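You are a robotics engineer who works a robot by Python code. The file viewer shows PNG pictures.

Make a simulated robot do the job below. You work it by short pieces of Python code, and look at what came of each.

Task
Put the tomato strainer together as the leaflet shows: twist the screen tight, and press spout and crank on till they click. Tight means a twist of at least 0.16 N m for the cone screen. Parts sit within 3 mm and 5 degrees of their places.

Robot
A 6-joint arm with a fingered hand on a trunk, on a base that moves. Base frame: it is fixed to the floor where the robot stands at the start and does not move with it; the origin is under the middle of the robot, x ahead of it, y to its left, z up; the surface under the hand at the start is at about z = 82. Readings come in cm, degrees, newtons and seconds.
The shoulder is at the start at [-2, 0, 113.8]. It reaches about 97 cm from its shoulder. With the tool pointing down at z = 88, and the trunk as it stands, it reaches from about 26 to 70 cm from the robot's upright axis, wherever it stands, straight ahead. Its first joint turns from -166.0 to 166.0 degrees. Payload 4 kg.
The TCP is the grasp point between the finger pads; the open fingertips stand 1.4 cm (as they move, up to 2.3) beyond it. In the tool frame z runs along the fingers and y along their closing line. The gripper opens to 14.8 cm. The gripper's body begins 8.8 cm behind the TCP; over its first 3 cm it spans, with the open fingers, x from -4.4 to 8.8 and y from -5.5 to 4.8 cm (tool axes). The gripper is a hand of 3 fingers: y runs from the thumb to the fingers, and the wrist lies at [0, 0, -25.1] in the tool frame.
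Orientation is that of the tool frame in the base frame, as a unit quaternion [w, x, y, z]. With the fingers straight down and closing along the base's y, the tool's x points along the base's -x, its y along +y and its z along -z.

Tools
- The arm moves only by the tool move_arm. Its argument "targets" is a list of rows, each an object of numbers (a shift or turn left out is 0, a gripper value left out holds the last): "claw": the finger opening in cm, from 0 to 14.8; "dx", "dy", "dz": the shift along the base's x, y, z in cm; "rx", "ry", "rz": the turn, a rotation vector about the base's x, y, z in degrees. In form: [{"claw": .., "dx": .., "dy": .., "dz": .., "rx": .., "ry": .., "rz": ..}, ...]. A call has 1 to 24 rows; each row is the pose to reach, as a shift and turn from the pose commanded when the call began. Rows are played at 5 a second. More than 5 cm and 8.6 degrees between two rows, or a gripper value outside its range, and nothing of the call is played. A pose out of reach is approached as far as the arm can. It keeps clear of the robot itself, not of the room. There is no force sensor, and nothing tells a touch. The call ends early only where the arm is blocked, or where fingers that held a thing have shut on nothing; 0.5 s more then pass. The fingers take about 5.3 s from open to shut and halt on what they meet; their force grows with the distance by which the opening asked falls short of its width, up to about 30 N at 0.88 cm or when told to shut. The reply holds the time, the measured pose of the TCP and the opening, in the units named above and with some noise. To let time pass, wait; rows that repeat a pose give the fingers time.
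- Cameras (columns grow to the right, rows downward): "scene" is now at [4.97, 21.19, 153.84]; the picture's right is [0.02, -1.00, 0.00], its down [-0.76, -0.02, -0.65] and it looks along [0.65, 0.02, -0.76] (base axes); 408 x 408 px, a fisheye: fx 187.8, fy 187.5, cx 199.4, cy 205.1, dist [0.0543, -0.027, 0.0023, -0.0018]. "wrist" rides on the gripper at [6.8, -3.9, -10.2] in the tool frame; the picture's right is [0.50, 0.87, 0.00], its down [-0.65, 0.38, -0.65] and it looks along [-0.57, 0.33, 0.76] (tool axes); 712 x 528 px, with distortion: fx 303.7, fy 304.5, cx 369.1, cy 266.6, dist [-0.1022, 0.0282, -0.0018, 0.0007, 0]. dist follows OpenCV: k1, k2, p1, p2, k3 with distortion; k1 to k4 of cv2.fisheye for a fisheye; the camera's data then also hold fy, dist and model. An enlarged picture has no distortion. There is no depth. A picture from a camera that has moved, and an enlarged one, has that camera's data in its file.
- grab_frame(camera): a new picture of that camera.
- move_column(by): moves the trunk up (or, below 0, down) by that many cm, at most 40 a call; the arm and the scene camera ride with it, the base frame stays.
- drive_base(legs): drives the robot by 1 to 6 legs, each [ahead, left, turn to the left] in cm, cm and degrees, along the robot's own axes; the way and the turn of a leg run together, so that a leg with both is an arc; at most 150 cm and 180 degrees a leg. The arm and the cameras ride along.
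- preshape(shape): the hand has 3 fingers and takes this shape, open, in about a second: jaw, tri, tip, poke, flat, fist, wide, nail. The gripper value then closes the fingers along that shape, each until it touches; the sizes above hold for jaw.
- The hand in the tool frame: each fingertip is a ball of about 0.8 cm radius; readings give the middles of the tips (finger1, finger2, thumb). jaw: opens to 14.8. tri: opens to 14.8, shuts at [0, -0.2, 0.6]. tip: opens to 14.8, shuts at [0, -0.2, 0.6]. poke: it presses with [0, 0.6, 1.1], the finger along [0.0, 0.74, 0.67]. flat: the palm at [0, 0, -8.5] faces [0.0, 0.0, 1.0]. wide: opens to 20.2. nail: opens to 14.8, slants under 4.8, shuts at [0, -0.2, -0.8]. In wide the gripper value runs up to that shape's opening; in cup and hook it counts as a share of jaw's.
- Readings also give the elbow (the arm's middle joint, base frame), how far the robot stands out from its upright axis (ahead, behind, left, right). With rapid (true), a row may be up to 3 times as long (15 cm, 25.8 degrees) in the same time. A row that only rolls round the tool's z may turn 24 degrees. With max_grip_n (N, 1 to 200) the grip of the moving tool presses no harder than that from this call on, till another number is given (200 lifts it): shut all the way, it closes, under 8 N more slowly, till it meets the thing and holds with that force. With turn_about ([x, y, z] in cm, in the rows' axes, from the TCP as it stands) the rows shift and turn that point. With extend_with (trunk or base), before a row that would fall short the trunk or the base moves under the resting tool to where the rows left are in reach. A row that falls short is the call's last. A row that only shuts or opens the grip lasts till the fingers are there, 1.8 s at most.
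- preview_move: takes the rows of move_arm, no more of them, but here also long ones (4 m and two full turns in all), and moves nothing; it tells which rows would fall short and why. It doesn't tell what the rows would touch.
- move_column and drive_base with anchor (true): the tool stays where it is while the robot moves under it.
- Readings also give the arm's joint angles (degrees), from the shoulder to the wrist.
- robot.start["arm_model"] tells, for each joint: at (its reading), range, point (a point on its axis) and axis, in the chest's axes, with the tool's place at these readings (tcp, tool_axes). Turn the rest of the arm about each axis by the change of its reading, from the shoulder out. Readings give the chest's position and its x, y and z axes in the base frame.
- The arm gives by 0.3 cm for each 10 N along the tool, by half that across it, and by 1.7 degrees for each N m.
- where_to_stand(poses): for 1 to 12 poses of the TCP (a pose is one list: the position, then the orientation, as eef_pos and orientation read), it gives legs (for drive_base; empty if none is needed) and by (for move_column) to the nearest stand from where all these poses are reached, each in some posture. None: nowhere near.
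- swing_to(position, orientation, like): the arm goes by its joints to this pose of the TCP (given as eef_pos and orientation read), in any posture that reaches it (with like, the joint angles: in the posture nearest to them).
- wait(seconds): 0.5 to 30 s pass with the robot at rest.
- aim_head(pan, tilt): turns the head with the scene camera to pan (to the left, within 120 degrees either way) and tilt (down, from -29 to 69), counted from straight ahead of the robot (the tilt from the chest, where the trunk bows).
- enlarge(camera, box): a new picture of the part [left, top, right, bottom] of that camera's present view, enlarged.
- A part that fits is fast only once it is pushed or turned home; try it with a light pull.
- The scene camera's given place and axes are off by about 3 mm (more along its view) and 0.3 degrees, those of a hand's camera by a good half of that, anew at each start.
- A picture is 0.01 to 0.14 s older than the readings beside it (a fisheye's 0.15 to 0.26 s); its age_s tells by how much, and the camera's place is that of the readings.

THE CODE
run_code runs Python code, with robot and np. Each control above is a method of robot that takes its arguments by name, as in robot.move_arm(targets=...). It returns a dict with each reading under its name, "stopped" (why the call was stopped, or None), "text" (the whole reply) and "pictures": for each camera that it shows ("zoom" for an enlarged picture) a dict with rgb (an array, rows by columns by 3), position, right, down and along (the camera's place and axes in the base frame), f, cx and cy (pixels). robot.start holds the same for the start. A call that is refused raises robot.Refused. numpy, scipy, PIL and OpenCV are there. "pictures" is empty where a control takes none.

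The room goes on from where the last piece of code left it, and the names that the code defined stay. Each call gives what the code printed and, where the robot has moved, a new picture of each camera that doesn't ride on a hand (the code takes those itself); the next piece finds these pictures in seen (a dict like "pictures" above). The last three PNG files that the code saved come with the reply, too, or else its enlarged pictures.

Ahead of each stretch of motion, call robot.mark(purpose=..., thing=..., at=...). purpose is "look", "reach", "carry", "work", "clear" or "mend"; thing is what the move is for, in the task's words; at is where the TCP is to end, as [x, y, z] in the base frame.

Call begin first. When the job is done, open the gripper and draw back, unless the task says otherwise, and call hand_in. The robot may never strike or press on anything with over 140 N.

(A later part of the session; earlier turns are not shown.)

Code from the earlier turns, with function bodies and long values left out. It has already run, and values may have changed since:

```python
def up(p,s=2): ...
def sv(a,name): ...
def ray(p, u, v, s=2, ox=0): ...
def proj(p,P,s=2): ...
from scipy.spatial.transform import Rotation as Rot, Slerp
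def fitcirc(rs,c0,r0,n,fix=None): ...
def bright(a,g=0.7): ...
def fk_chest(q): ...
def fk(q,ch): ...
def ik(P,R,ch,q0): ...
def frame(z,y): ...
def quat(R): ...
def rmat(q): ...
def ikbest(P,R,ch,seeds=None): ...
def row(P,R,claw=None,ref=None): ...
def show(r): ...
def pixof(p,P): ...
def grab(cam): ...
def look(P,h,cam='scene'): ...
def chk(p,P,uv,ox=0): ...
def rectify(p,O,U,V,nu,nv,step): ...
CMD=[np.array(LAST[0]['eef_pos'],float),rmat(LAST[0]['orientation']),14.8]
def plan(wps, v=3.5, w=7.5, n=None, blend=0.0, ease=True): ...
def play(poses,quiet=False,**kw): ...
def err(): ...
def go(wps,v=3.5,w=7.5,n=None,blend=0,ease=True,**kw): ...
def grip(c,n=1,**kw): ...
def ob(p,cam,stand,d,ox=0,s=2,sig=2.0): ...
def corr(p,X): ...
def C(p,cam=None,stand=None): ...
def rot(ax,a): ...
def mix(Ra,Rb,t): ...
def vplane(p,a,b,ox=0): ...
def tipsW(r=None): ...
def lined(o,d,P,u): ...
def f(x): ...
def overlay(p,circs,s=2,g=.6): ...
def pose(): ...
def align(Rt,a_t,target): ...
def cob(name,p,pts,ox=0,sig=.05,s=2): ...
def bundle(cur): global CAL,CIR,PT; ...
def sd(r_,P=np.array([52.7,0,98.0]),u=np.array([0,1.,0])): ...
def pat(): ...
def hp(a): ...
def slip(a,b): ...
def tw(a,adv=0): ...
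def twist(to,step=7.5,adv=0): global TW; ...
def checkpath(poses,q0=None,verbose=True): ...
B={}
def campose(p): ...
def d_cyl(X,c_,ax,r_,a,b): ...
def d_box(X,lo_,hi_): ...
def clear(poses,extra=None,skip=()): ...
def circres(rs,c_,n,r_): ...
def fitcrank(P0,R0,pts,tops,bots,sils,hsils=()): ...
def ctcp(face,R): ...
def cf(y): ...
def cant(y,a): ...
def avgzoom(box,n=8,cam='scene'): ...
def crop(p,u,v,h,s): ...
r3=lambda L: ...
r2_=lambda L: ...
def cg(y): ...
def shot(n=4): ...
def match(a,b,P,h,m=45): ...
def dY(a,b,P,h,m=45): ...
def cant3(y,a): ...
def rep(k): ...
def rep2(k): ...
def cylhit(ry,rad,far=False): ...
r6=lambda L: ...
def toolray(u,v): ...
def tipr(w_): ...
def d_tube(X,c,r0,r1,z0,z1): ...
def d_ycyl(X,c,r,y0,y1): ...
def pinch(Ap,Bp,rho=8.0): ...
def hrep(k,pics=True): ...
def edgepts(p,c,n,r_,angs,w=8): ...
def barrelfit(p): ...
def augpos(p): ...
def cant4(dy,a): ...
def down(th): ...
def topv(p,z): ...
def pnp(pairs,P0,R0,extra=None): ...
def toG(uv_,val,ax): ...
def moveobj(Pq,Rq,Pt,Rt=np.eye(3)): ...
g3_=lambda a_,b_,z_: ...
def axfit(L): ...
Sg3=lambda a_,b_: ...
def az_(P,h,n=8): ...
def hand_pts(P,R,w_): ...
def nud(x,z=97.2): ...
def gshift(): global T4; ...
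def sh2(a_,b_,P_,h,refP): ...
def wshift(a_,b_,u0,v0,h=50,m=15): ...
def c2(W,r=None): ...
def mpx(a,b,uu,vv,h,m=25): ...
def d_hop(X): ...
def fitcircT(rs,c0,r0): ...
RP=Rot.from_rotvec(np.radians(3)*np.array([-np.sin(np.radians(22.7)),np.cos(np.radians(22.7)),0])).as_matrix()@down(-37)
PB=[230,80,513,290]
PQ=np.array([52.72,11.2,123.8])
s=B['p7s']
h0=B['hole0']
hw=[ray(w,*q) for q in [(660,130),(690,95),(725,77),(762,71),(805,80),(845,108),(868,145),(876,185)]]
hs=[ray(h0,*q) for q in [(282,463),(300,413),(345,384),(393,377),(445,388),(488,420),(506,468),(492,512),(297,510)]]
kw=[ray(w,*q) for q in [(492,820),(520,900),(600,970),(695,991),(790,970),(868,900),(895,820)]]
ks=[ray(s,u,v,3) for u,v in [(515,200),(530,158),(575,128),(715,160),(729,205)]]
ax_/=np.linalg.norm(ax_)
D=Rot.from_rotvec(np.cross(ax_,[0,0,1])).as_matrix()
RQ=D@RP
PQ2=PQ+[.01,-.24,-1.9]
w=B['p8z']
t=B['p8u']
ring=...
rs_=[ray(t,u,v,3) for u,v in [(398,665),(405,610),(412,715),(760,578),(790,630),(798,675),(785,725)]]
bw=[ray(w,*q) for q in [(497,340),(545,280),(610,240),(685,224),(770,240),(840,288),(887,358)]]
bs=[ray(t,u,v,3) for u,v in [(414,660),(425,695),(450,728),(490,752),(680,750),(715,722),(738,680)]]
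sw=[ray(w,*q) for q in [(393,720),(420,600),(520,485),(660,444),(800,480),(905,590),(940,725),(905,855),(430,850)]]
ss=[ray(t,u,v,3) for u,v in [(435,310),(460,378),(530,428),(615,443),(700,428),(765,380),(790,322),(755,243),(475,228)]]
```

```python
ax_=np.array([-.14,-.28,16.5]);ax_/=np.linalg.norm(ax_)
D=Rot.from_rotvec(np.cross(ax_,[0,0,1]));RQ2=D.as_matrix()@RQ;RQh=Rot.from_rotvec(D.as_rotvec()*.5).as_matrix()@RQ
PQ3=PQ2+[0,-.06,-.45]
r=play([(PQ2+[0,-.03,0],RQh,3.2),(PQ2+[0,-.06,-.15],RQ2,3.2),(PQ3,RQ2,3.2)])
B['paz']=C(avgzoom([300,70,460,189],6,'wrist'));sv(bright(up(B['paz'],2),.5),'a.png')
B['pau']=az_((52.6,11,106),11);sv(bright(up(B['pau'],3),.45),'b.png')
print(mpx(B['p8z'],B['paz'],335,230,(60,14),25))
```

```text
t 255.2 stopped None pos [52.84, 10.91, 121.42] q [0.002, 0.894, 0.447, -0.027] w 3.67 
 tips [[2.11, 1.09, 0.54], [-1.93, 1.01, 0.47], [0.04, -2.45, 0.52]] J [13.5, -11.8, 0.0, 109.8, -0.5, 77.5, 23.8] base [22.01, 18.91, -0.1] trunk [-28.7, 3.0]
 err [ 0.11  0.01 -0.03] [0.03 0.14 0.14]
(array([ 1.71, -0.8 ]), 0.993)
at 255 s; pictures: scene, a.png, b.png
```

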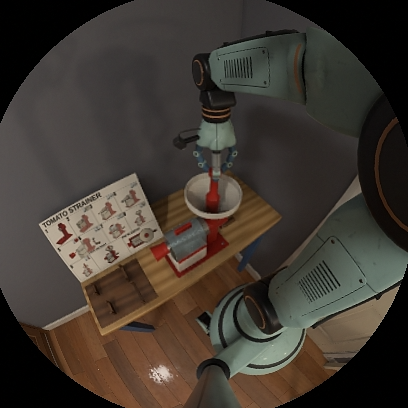

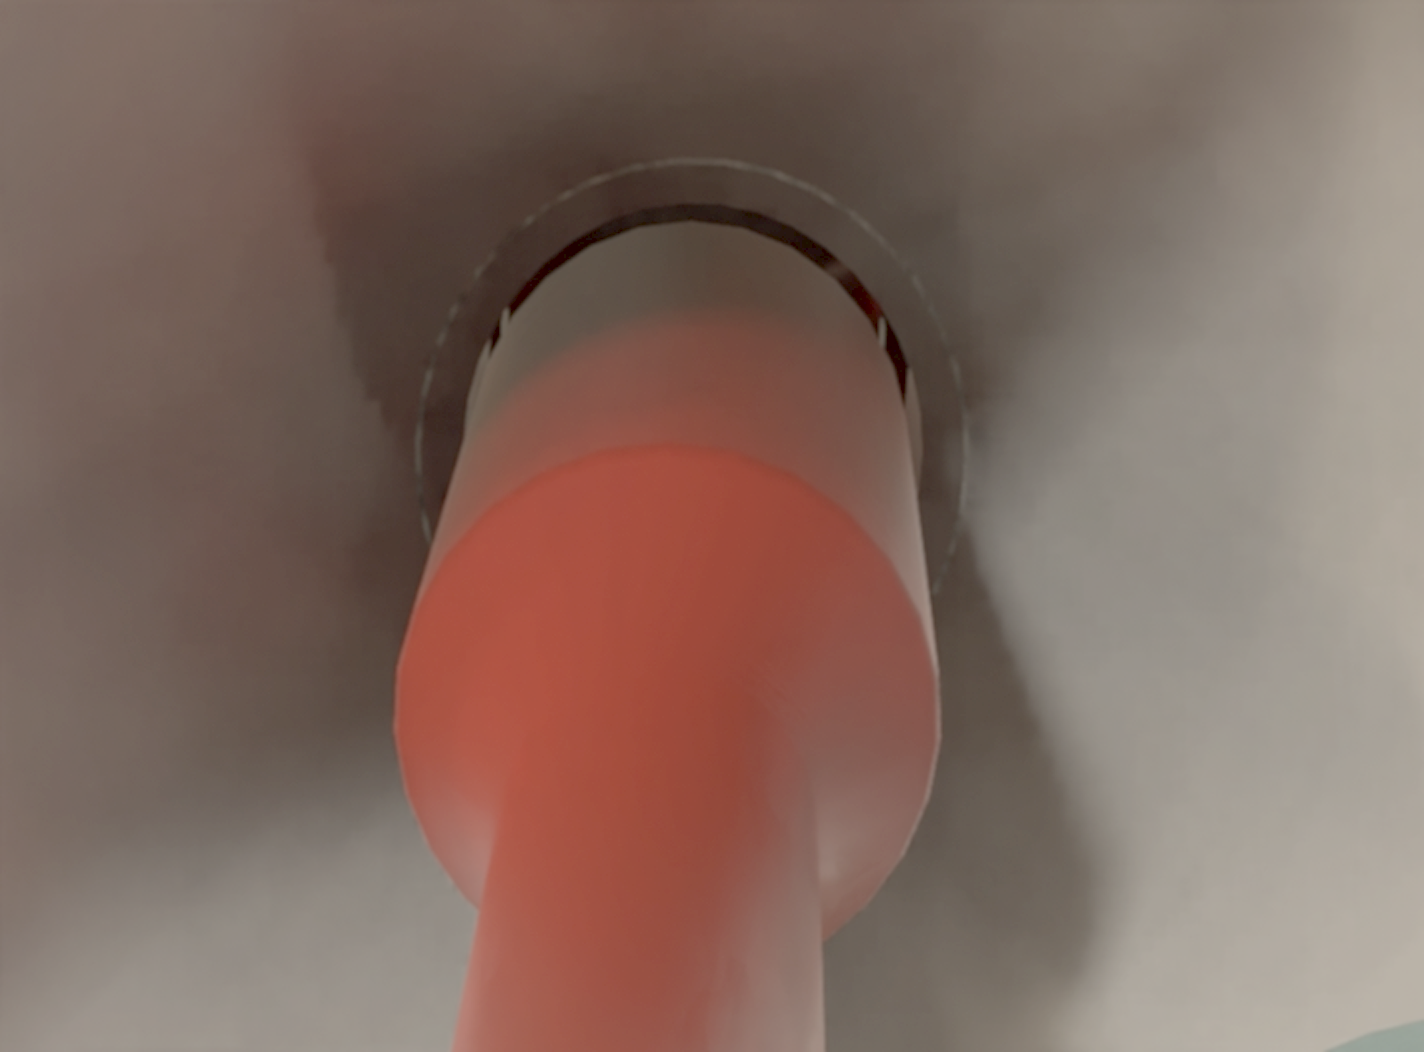

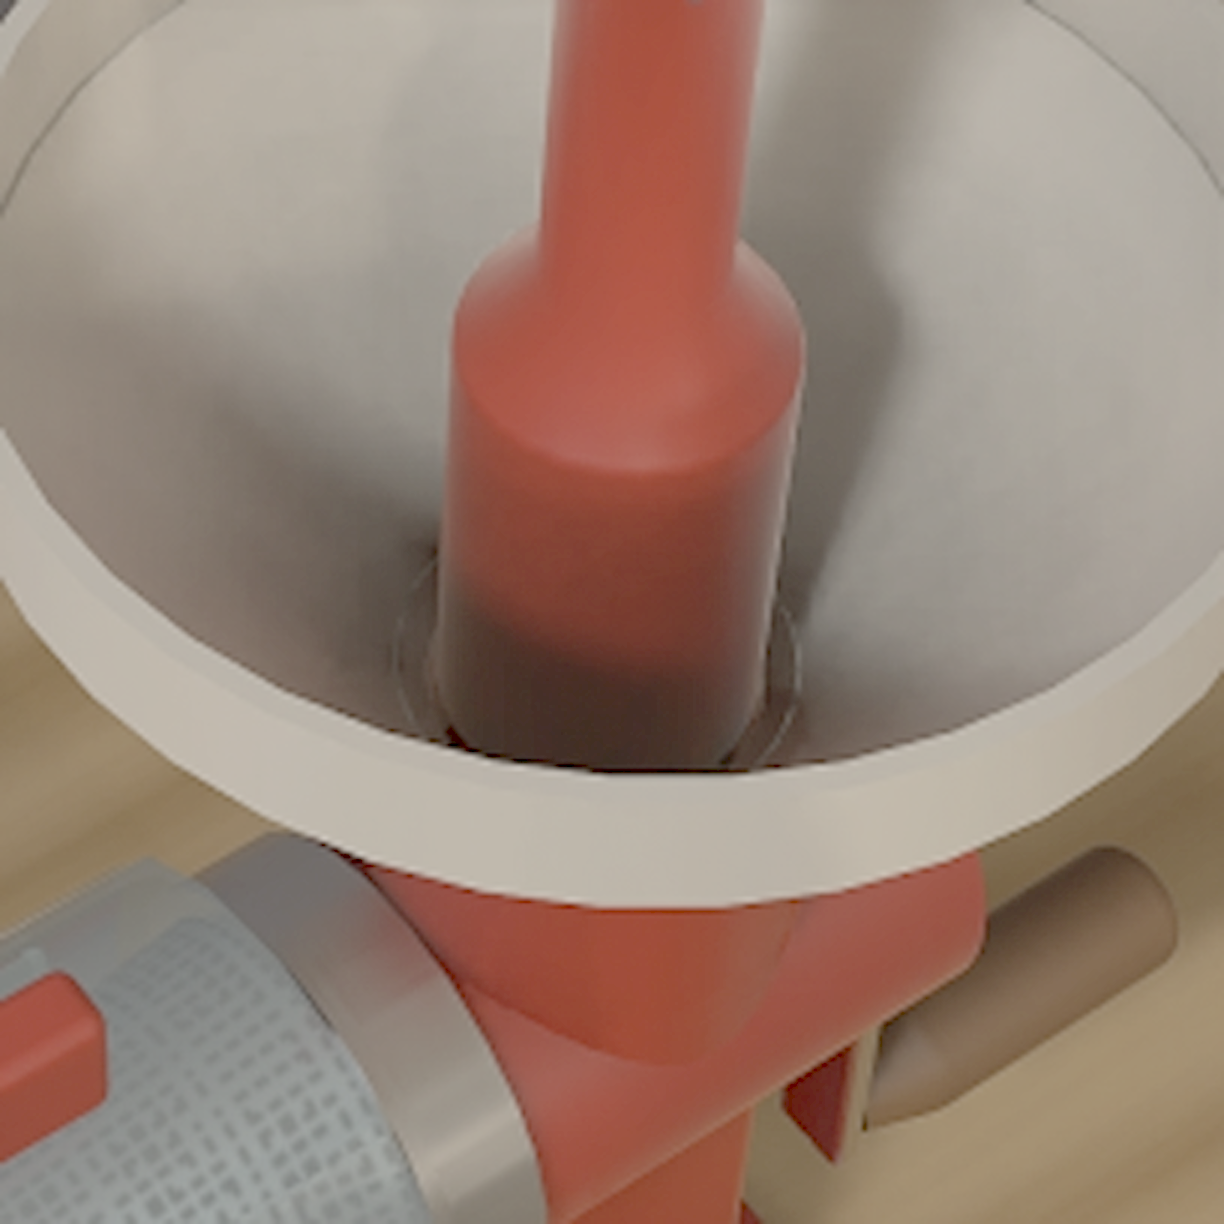

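```python
B['q0']=C(avgzoom(PB,4,'wrist'))
r=play([(PQ3+[0,.04,-z],RQ2,3.2) for z in (.3,.8,1.4,2.0,2.5,2.8)])
B['q1']=C(avgzoom(PB,4,'wrist'));B['q1u']=az_((52.6,11,106),11)
def inhand(k): print('shoulder',mpx(B['q0'],B[k],365,112,(45,12),20),'knob',mpx(B['q0'],B[k],348,480,(50,20),20))
inhand('q1')
sv(np.hstack([bright(B['q0']['rgb'],.6),bright(B['q1']['rgb'],.6)]),'a.png');sv(bright(up(B['q1u'],3),.45),'b.png')
```

```text
t 256.8 stopped None pos [52.8, 10.75, 118.63] q [0.001, 0.894, 0.447, -0.027] w 3.67 
 tips [[2.11, 1.09, 0.54], [-1.93, 1.01, 0.47], [0.04, -2.45, 0.52]] J [13.2, -10.9, 0.0, 113.6, -0.6, 72.9, 24.1] base [22.01, 18.91, -0.1] trunk [-28.7, 3.0]
 err [ 0.07 -0.19 -0.02] [0.13 0.19 0.13]
shoulder (array([4.22, 0.82]), 0.946) knob (array([-0.17,  0.14]), 0.931)
at 257 s; pictures: scene, a.png, b.png
```

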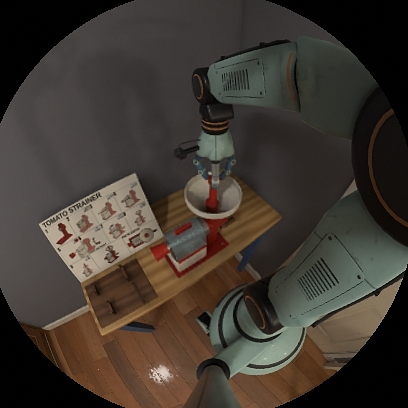

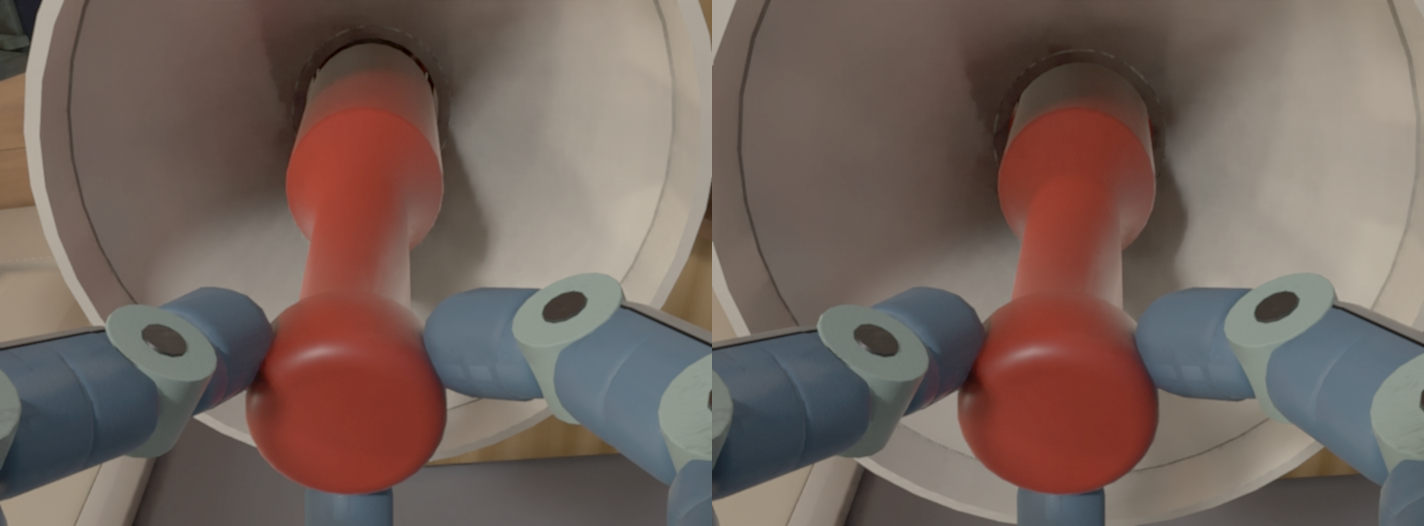

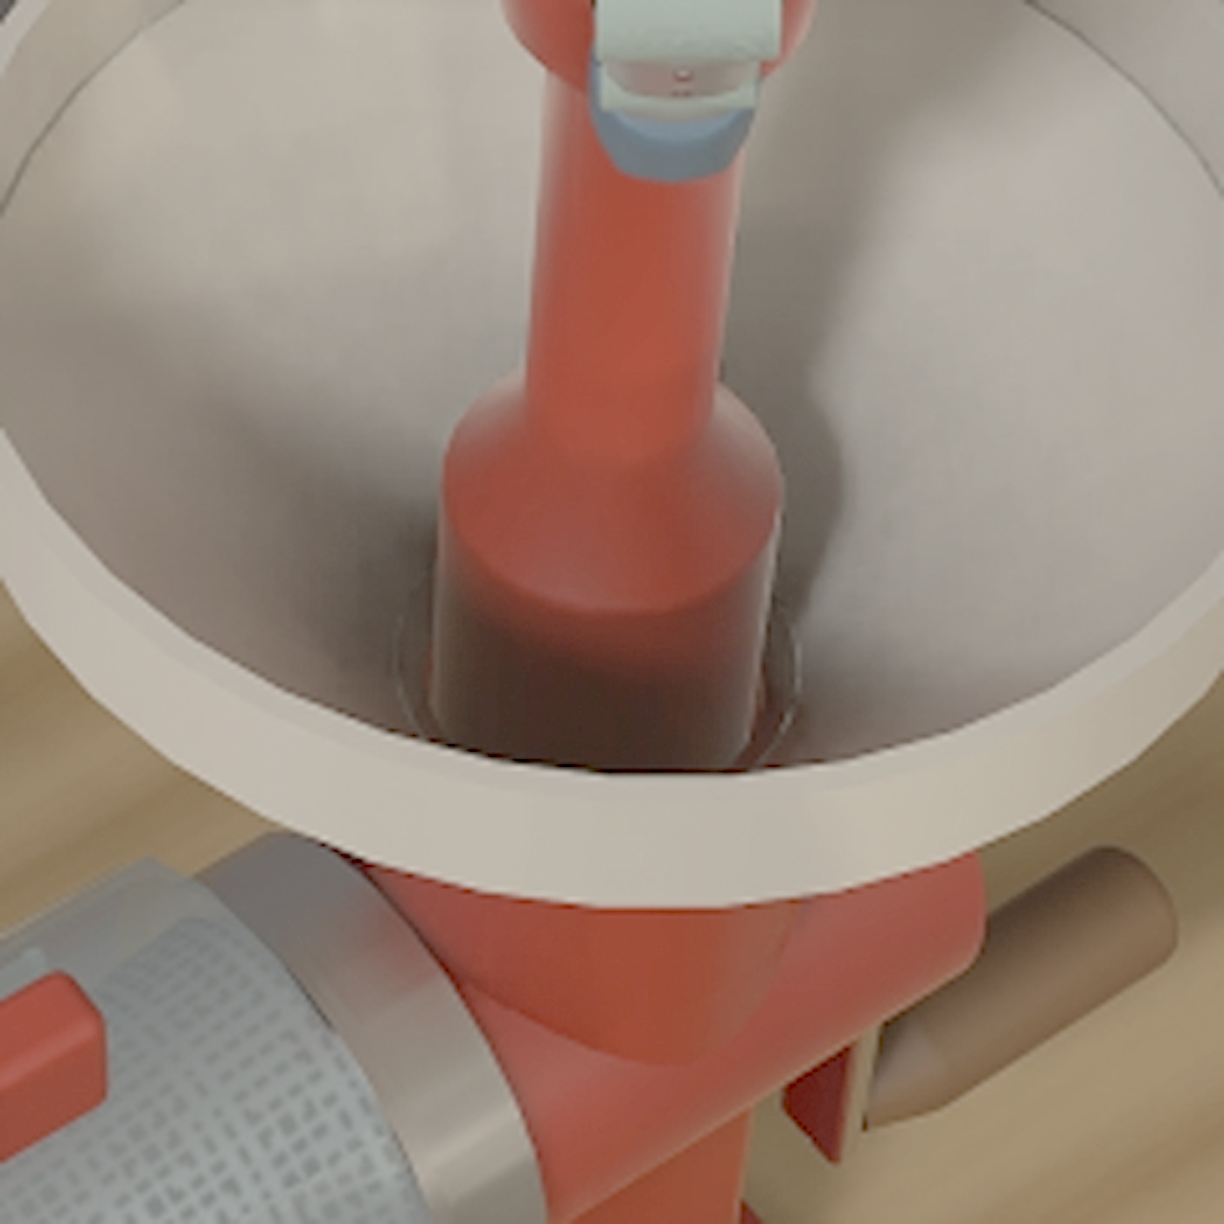

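```python
r=play([(PQ3+[0,.06,-z],RQ2,3.2) for z in (3.05,3.3)])
B['q2']=C(avgzoom(PB,4,'wrist'));B['q2u']=az_((52.6,11,106),11)
inhand('q2')
d,q=mpx(B['q1u'],B['q2u'],205,195,(45,14),25)
k=(proj(B['q1u'],np.array([[50.9,12.4,108.]]),s=1)-proj(B['q1u'],np.array([[50.9,12.4,109.]]),s=1))[0];print(d,q,k,'sank',d[1]/k[1])
sv(np.hstack([bright(B['q1']['rgb'],.6),bright(B['q2']['rgb'],.6)]),'a.png');sv(np.hstack([bright(up(B['q1u'],2),.45),bright(up(B['q2u'],2),.45)]),'b.png')
```

```text
t 257.6 stopped None pos [52.83, 10.89, 118.05] q [0.002, 0.894, 0.447, -0.027] w 3.67 
 tips [[2.11, 1.09, 0.54], [-1.93, 1.01, 0.47], [0.04, -2.45, 0.52]] J [13.1, -10.8, 0.0, 114.4, -0.6, 72.0, 24.2] base [22.01, 18.91, -0.1] trunk [-28.7, 3.0]
 err [ 0.1  -0.07 -0.1 ] [0.03 0.14 0.14]
shoulder (array([7.52, 3.34]), 0.869) knob (array([0.24, 0.2 ]), 0.939)
[1.14 9.29] 0.97 [-1.5  16.09] sank 0.5773374558396845
at 258 s; pictures: scene, a.png, b.png
```

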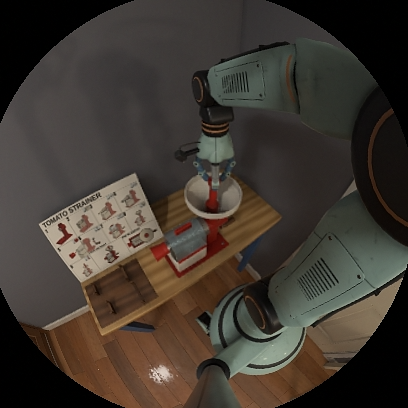

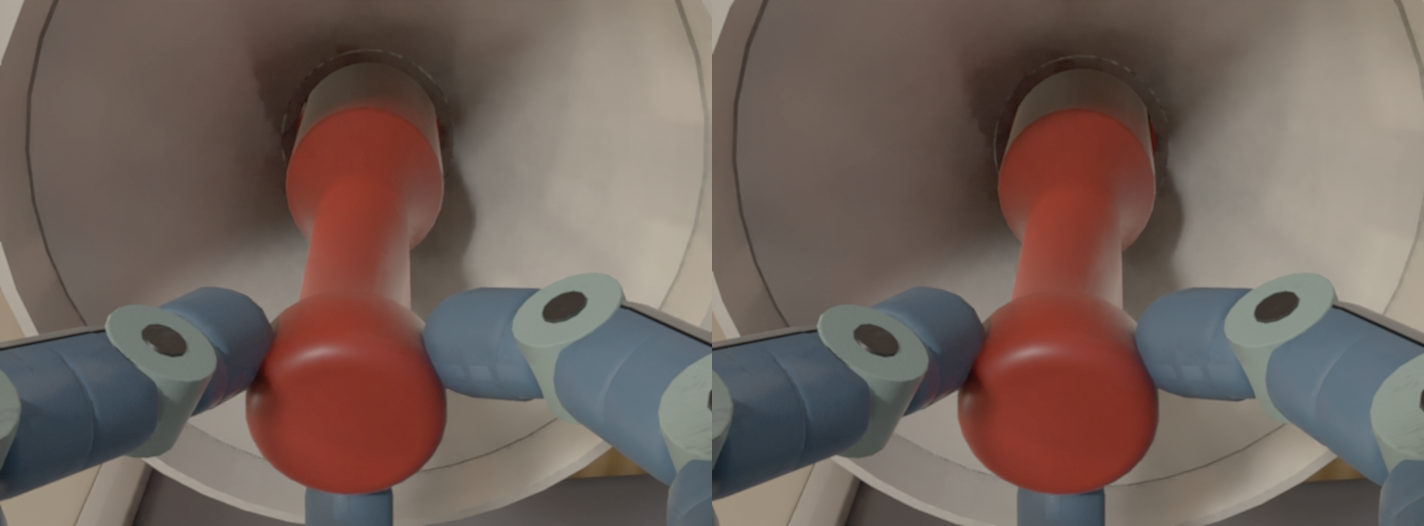

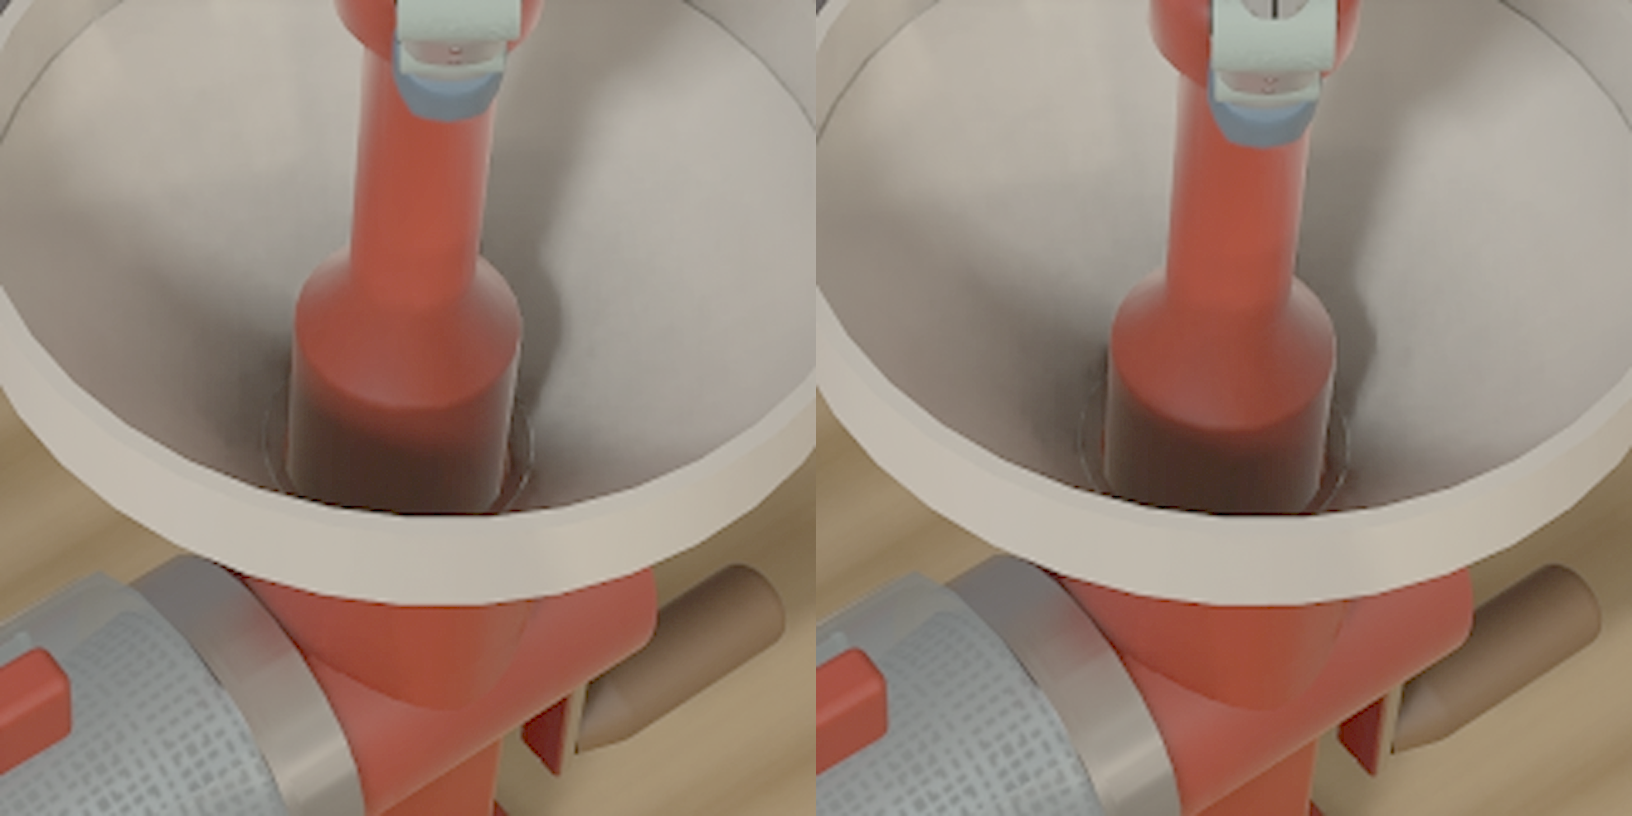

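```python
r=play([(PQ3+[0,.07,-z],RQ2,3.2) for z in (3.5,3.7)])
B['q3']=C(avgzoom(PB,4,'wrist'));B['q3u']=az_((52.6,11,106),11)
inhand('q3')
d,q=mpx(B['q2u'],B['q3u'],204,165,(64,25),25);print(d,q,'sank',d[1]/k[1])
sv(np.hstack([bright(B['q2']['rgb'],.6),bright(B['q3']['rgb'],.6)]),'a.png');sv(np.hstack([bright(up(B['q2u'],2),.45),bright(up(B['q3u'],2),.45)]),'b.png')
```

```text
t 258.3 stopped None pos [52.71, 10.8, 117.69] q [0.001, 0.894, 0.447, -0.027] w 3.67 
 tips [[2.11, 1.09, 0.54], [-1.93, 1.01, 0.47], [0.04, -2.45, 0.52]] J [13.1, -10.7, 0.0, 114.9, -0.6, 71.4, 24.2] base [22.01, 18.91, -0.1] trunk [-28.7, 3.0]
 err [-0.02 -0.17 -0.06] [0.13 0.19 0.13]
shoulder (array([11.7 ,  5.99]), 0.748) knob (array([-0.06,  0.18]), 0.937)
[-0.26  4.51] 0.99 sank 0.28026382402411515
at 258 s; pictures: scene, a.png, b.png
```

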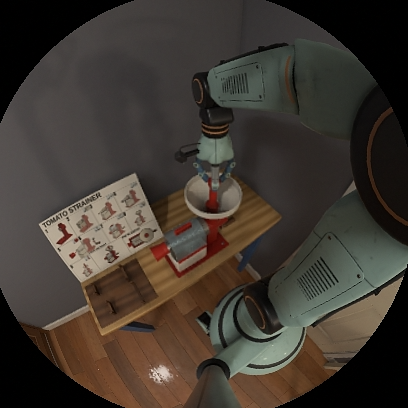

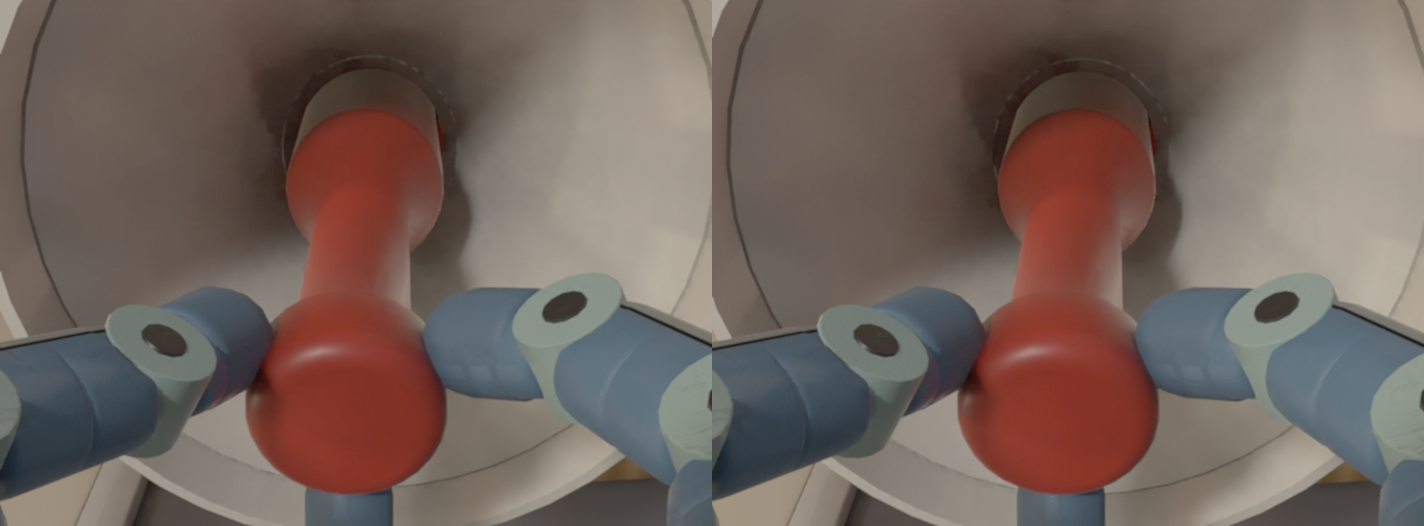

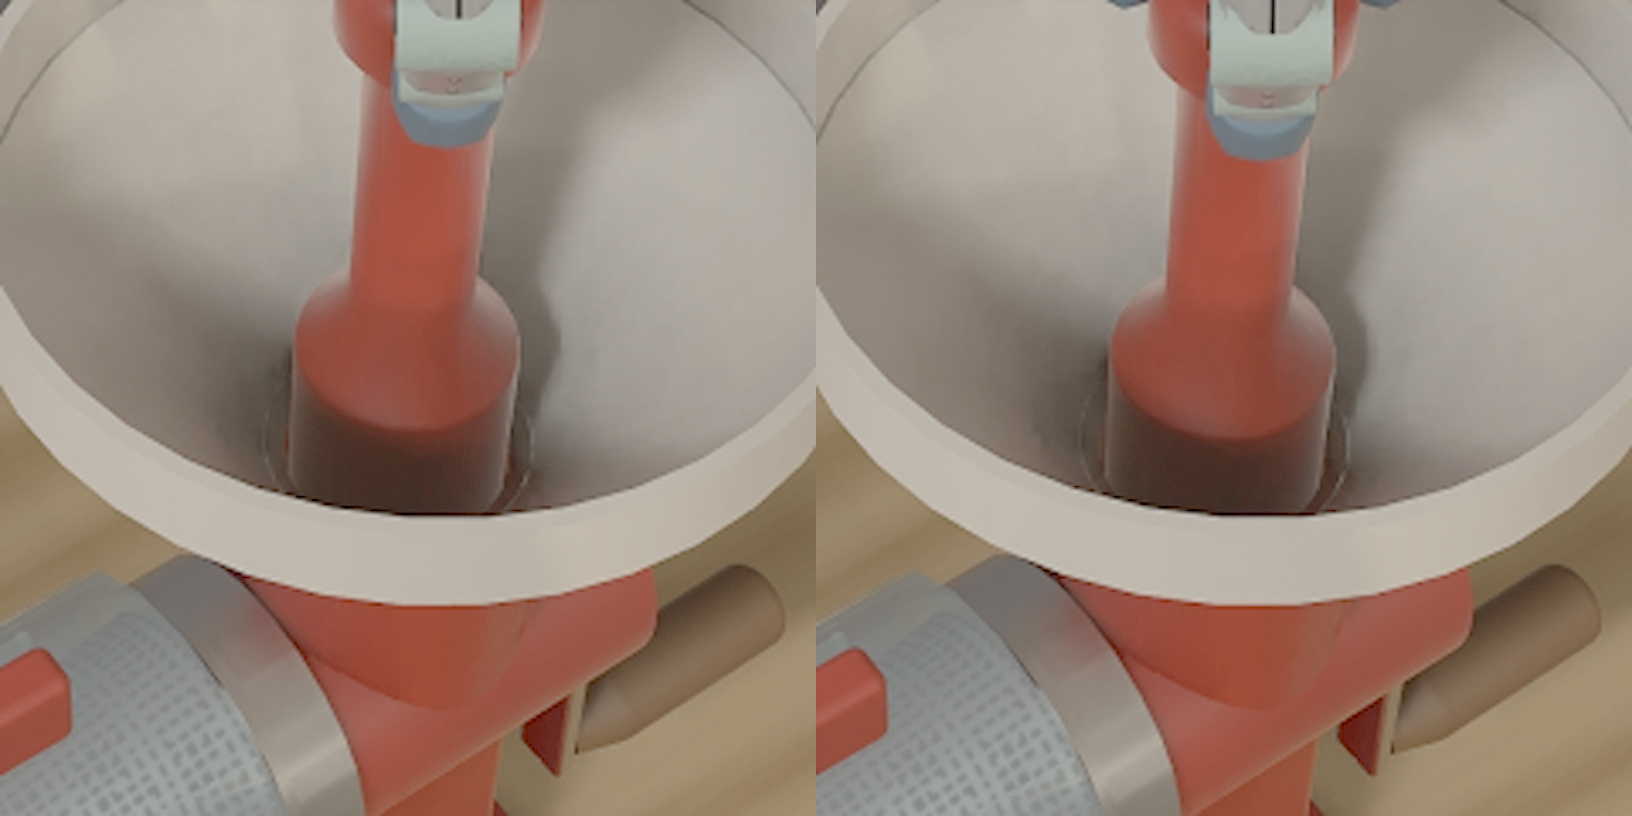

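```python
r=play([(PQ3+[0,.07,-z],RQ2,3.2) for z in (3.9,3.97)])
B['q4']=C(avgzoom(PB,4,'wrist'));B['q4u']=az_((52.6,11,106),11)
inhand('q4')
d,q=mpx(B['q3u'],B['q4u'],204,170,(64,25),25);print(d,q,'sank',d[1]/k[1])
sv(np.hstack([bright(B['q3']['rgb'],.6),bright(B['q4']['rgb'],.6)]),'a.png');sv(np.hstack([bright(up(B['q3u'],2),.45),bright(up(B['q4u'],2),.45)]),'b.png')
```

```text
t 259.0 stopped None pos [52.75, 10.83, 117.46] q [0.002, 0.894, 0.447, -0.027] w 3.73 
 tips [[2.11, 1.09, 0.54], [-1.79, 0.99, 0.3], [0.04, -2.45, 0.52]] J [13.1, -10.6, 0.0, 115.1, -0.6, 71.1, 24.2] base [22.01, 18.91, -0.1] trunk [-28.7, 3.0]
 err [ 0.02 -0.14 -0.02] [0.03 0.14 0.14]
shoulder (array([18.08, 20.38]), 0.706) knob (array([-0.31,  1.13]), 0.934)
[-0.27  3.96] 0.991 sank 0.24603565856985224
at 259 s; pictures: scene, a.png, b.png
```

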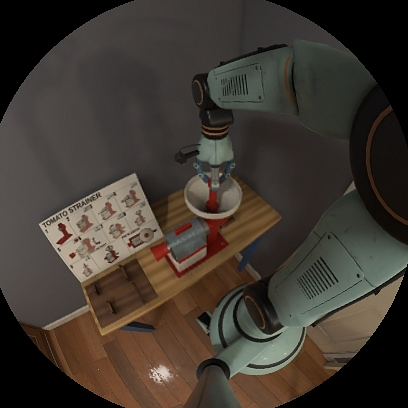

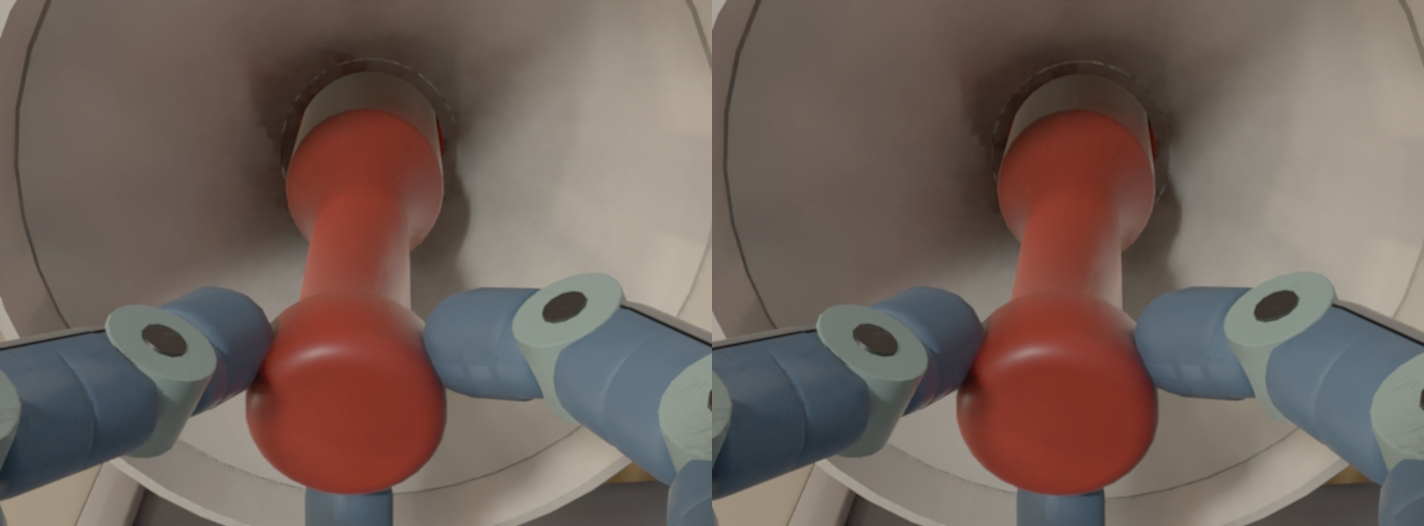

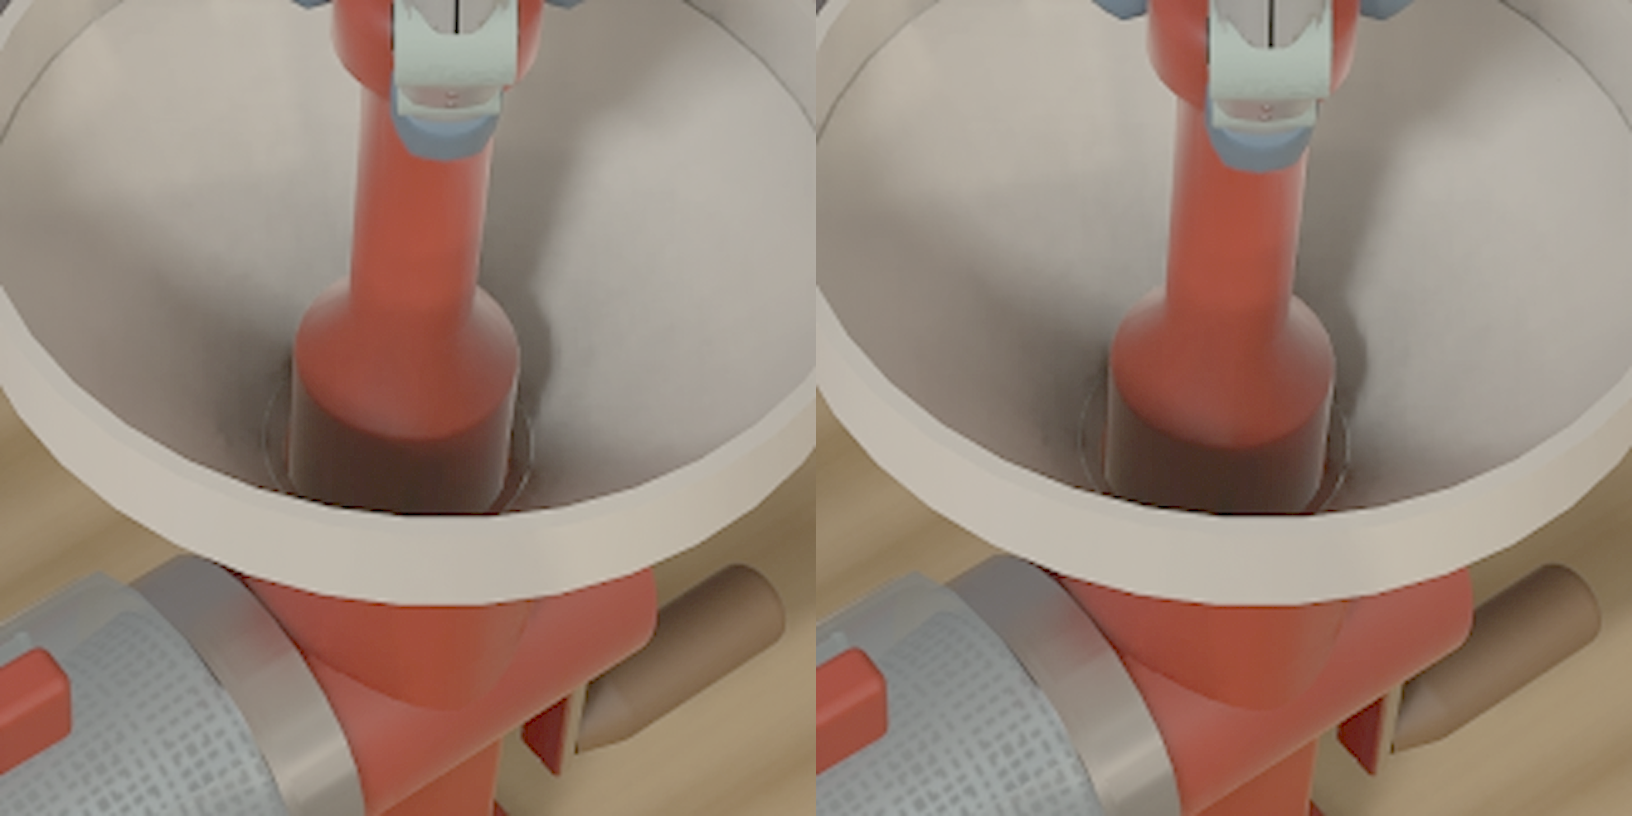

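```python
PE=np.array([52.9,10.9,131.0])
robot.mark(purpose='clear',thing='plunger',at=[float(x) for x in PE])
P0=CMD[0].copy()
r=play([(P0,RQ2,4.2),(P0,RQ2,5.8)])
rr=[np.hypot(*t[:2]) for t in r['fingertips']];print(rr)
if min(rr)>3.2:
    r=go([(PE,RQ2,10.0)],v=2.2)
B['q5u']=az_((52.6,11,106),11)
d,q=mpx(B['q4u'],B['q5u'],204,174,(64,25),25);print(d,q,'sank',d[1]/k[1])
B['f1']=C(look((52.6,18,102),58));B['f1w']=C(grab('wrist'))
sv(bright(up(B['f1'],3),.65),'a.png');sv(bright(up(B['f1w'],2),.65),'b.png');sv(np.hstack([bright(up(B['q4u'],2),.45),bright(up(B['q5u'],2),.45)]),'c.png')
```

```text
t 260.3 stopped None pos [52.81, 10.9, 117.39] q [0.001, 0.894, 0.447, -0.027] w 5.67 
 tips [[3.22, 1.82, 0.64], [-3.18, 1.87, 0.5], [-0.07, -3.65, 0.6]] J [13.1, -10.6, 0.0, 115.3, -0.6, 70.9, 24.2] base [22.01, 18.91, -0.1] trunk [-28.7, 3.0]
 err [ 0.08 -0.07 -0.09] [0.13 0.19 0.13]
[np.float64(3.698756547814414), np.float64(3.689078475717208), np.float64(3.650671171168392)]
t 262.2 stopped None pos [52.81, 11.02, 131.06] q [0.003, 0.894, 0.447, -0.025] w 9.92 
 tips [[4.98, 2.92, 0.54], [-4.97, 2.89, 0.66], [-0.03, -5.86, 0.58]] J [13.8, -11.8, 0.0, 93.9, -0.5, 93.3, 23.3] base [22.01, 18.91, -0.1] trunk [-28.7, 3.0]
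 err [-0.09  0.12  0.06] [ 0.03 -0.12  0.14]
[-5.53 -5.06] 0.982 sank -0.31454529308631723
at 262 s; pictures: scene, a.png, b.png, c.png
```

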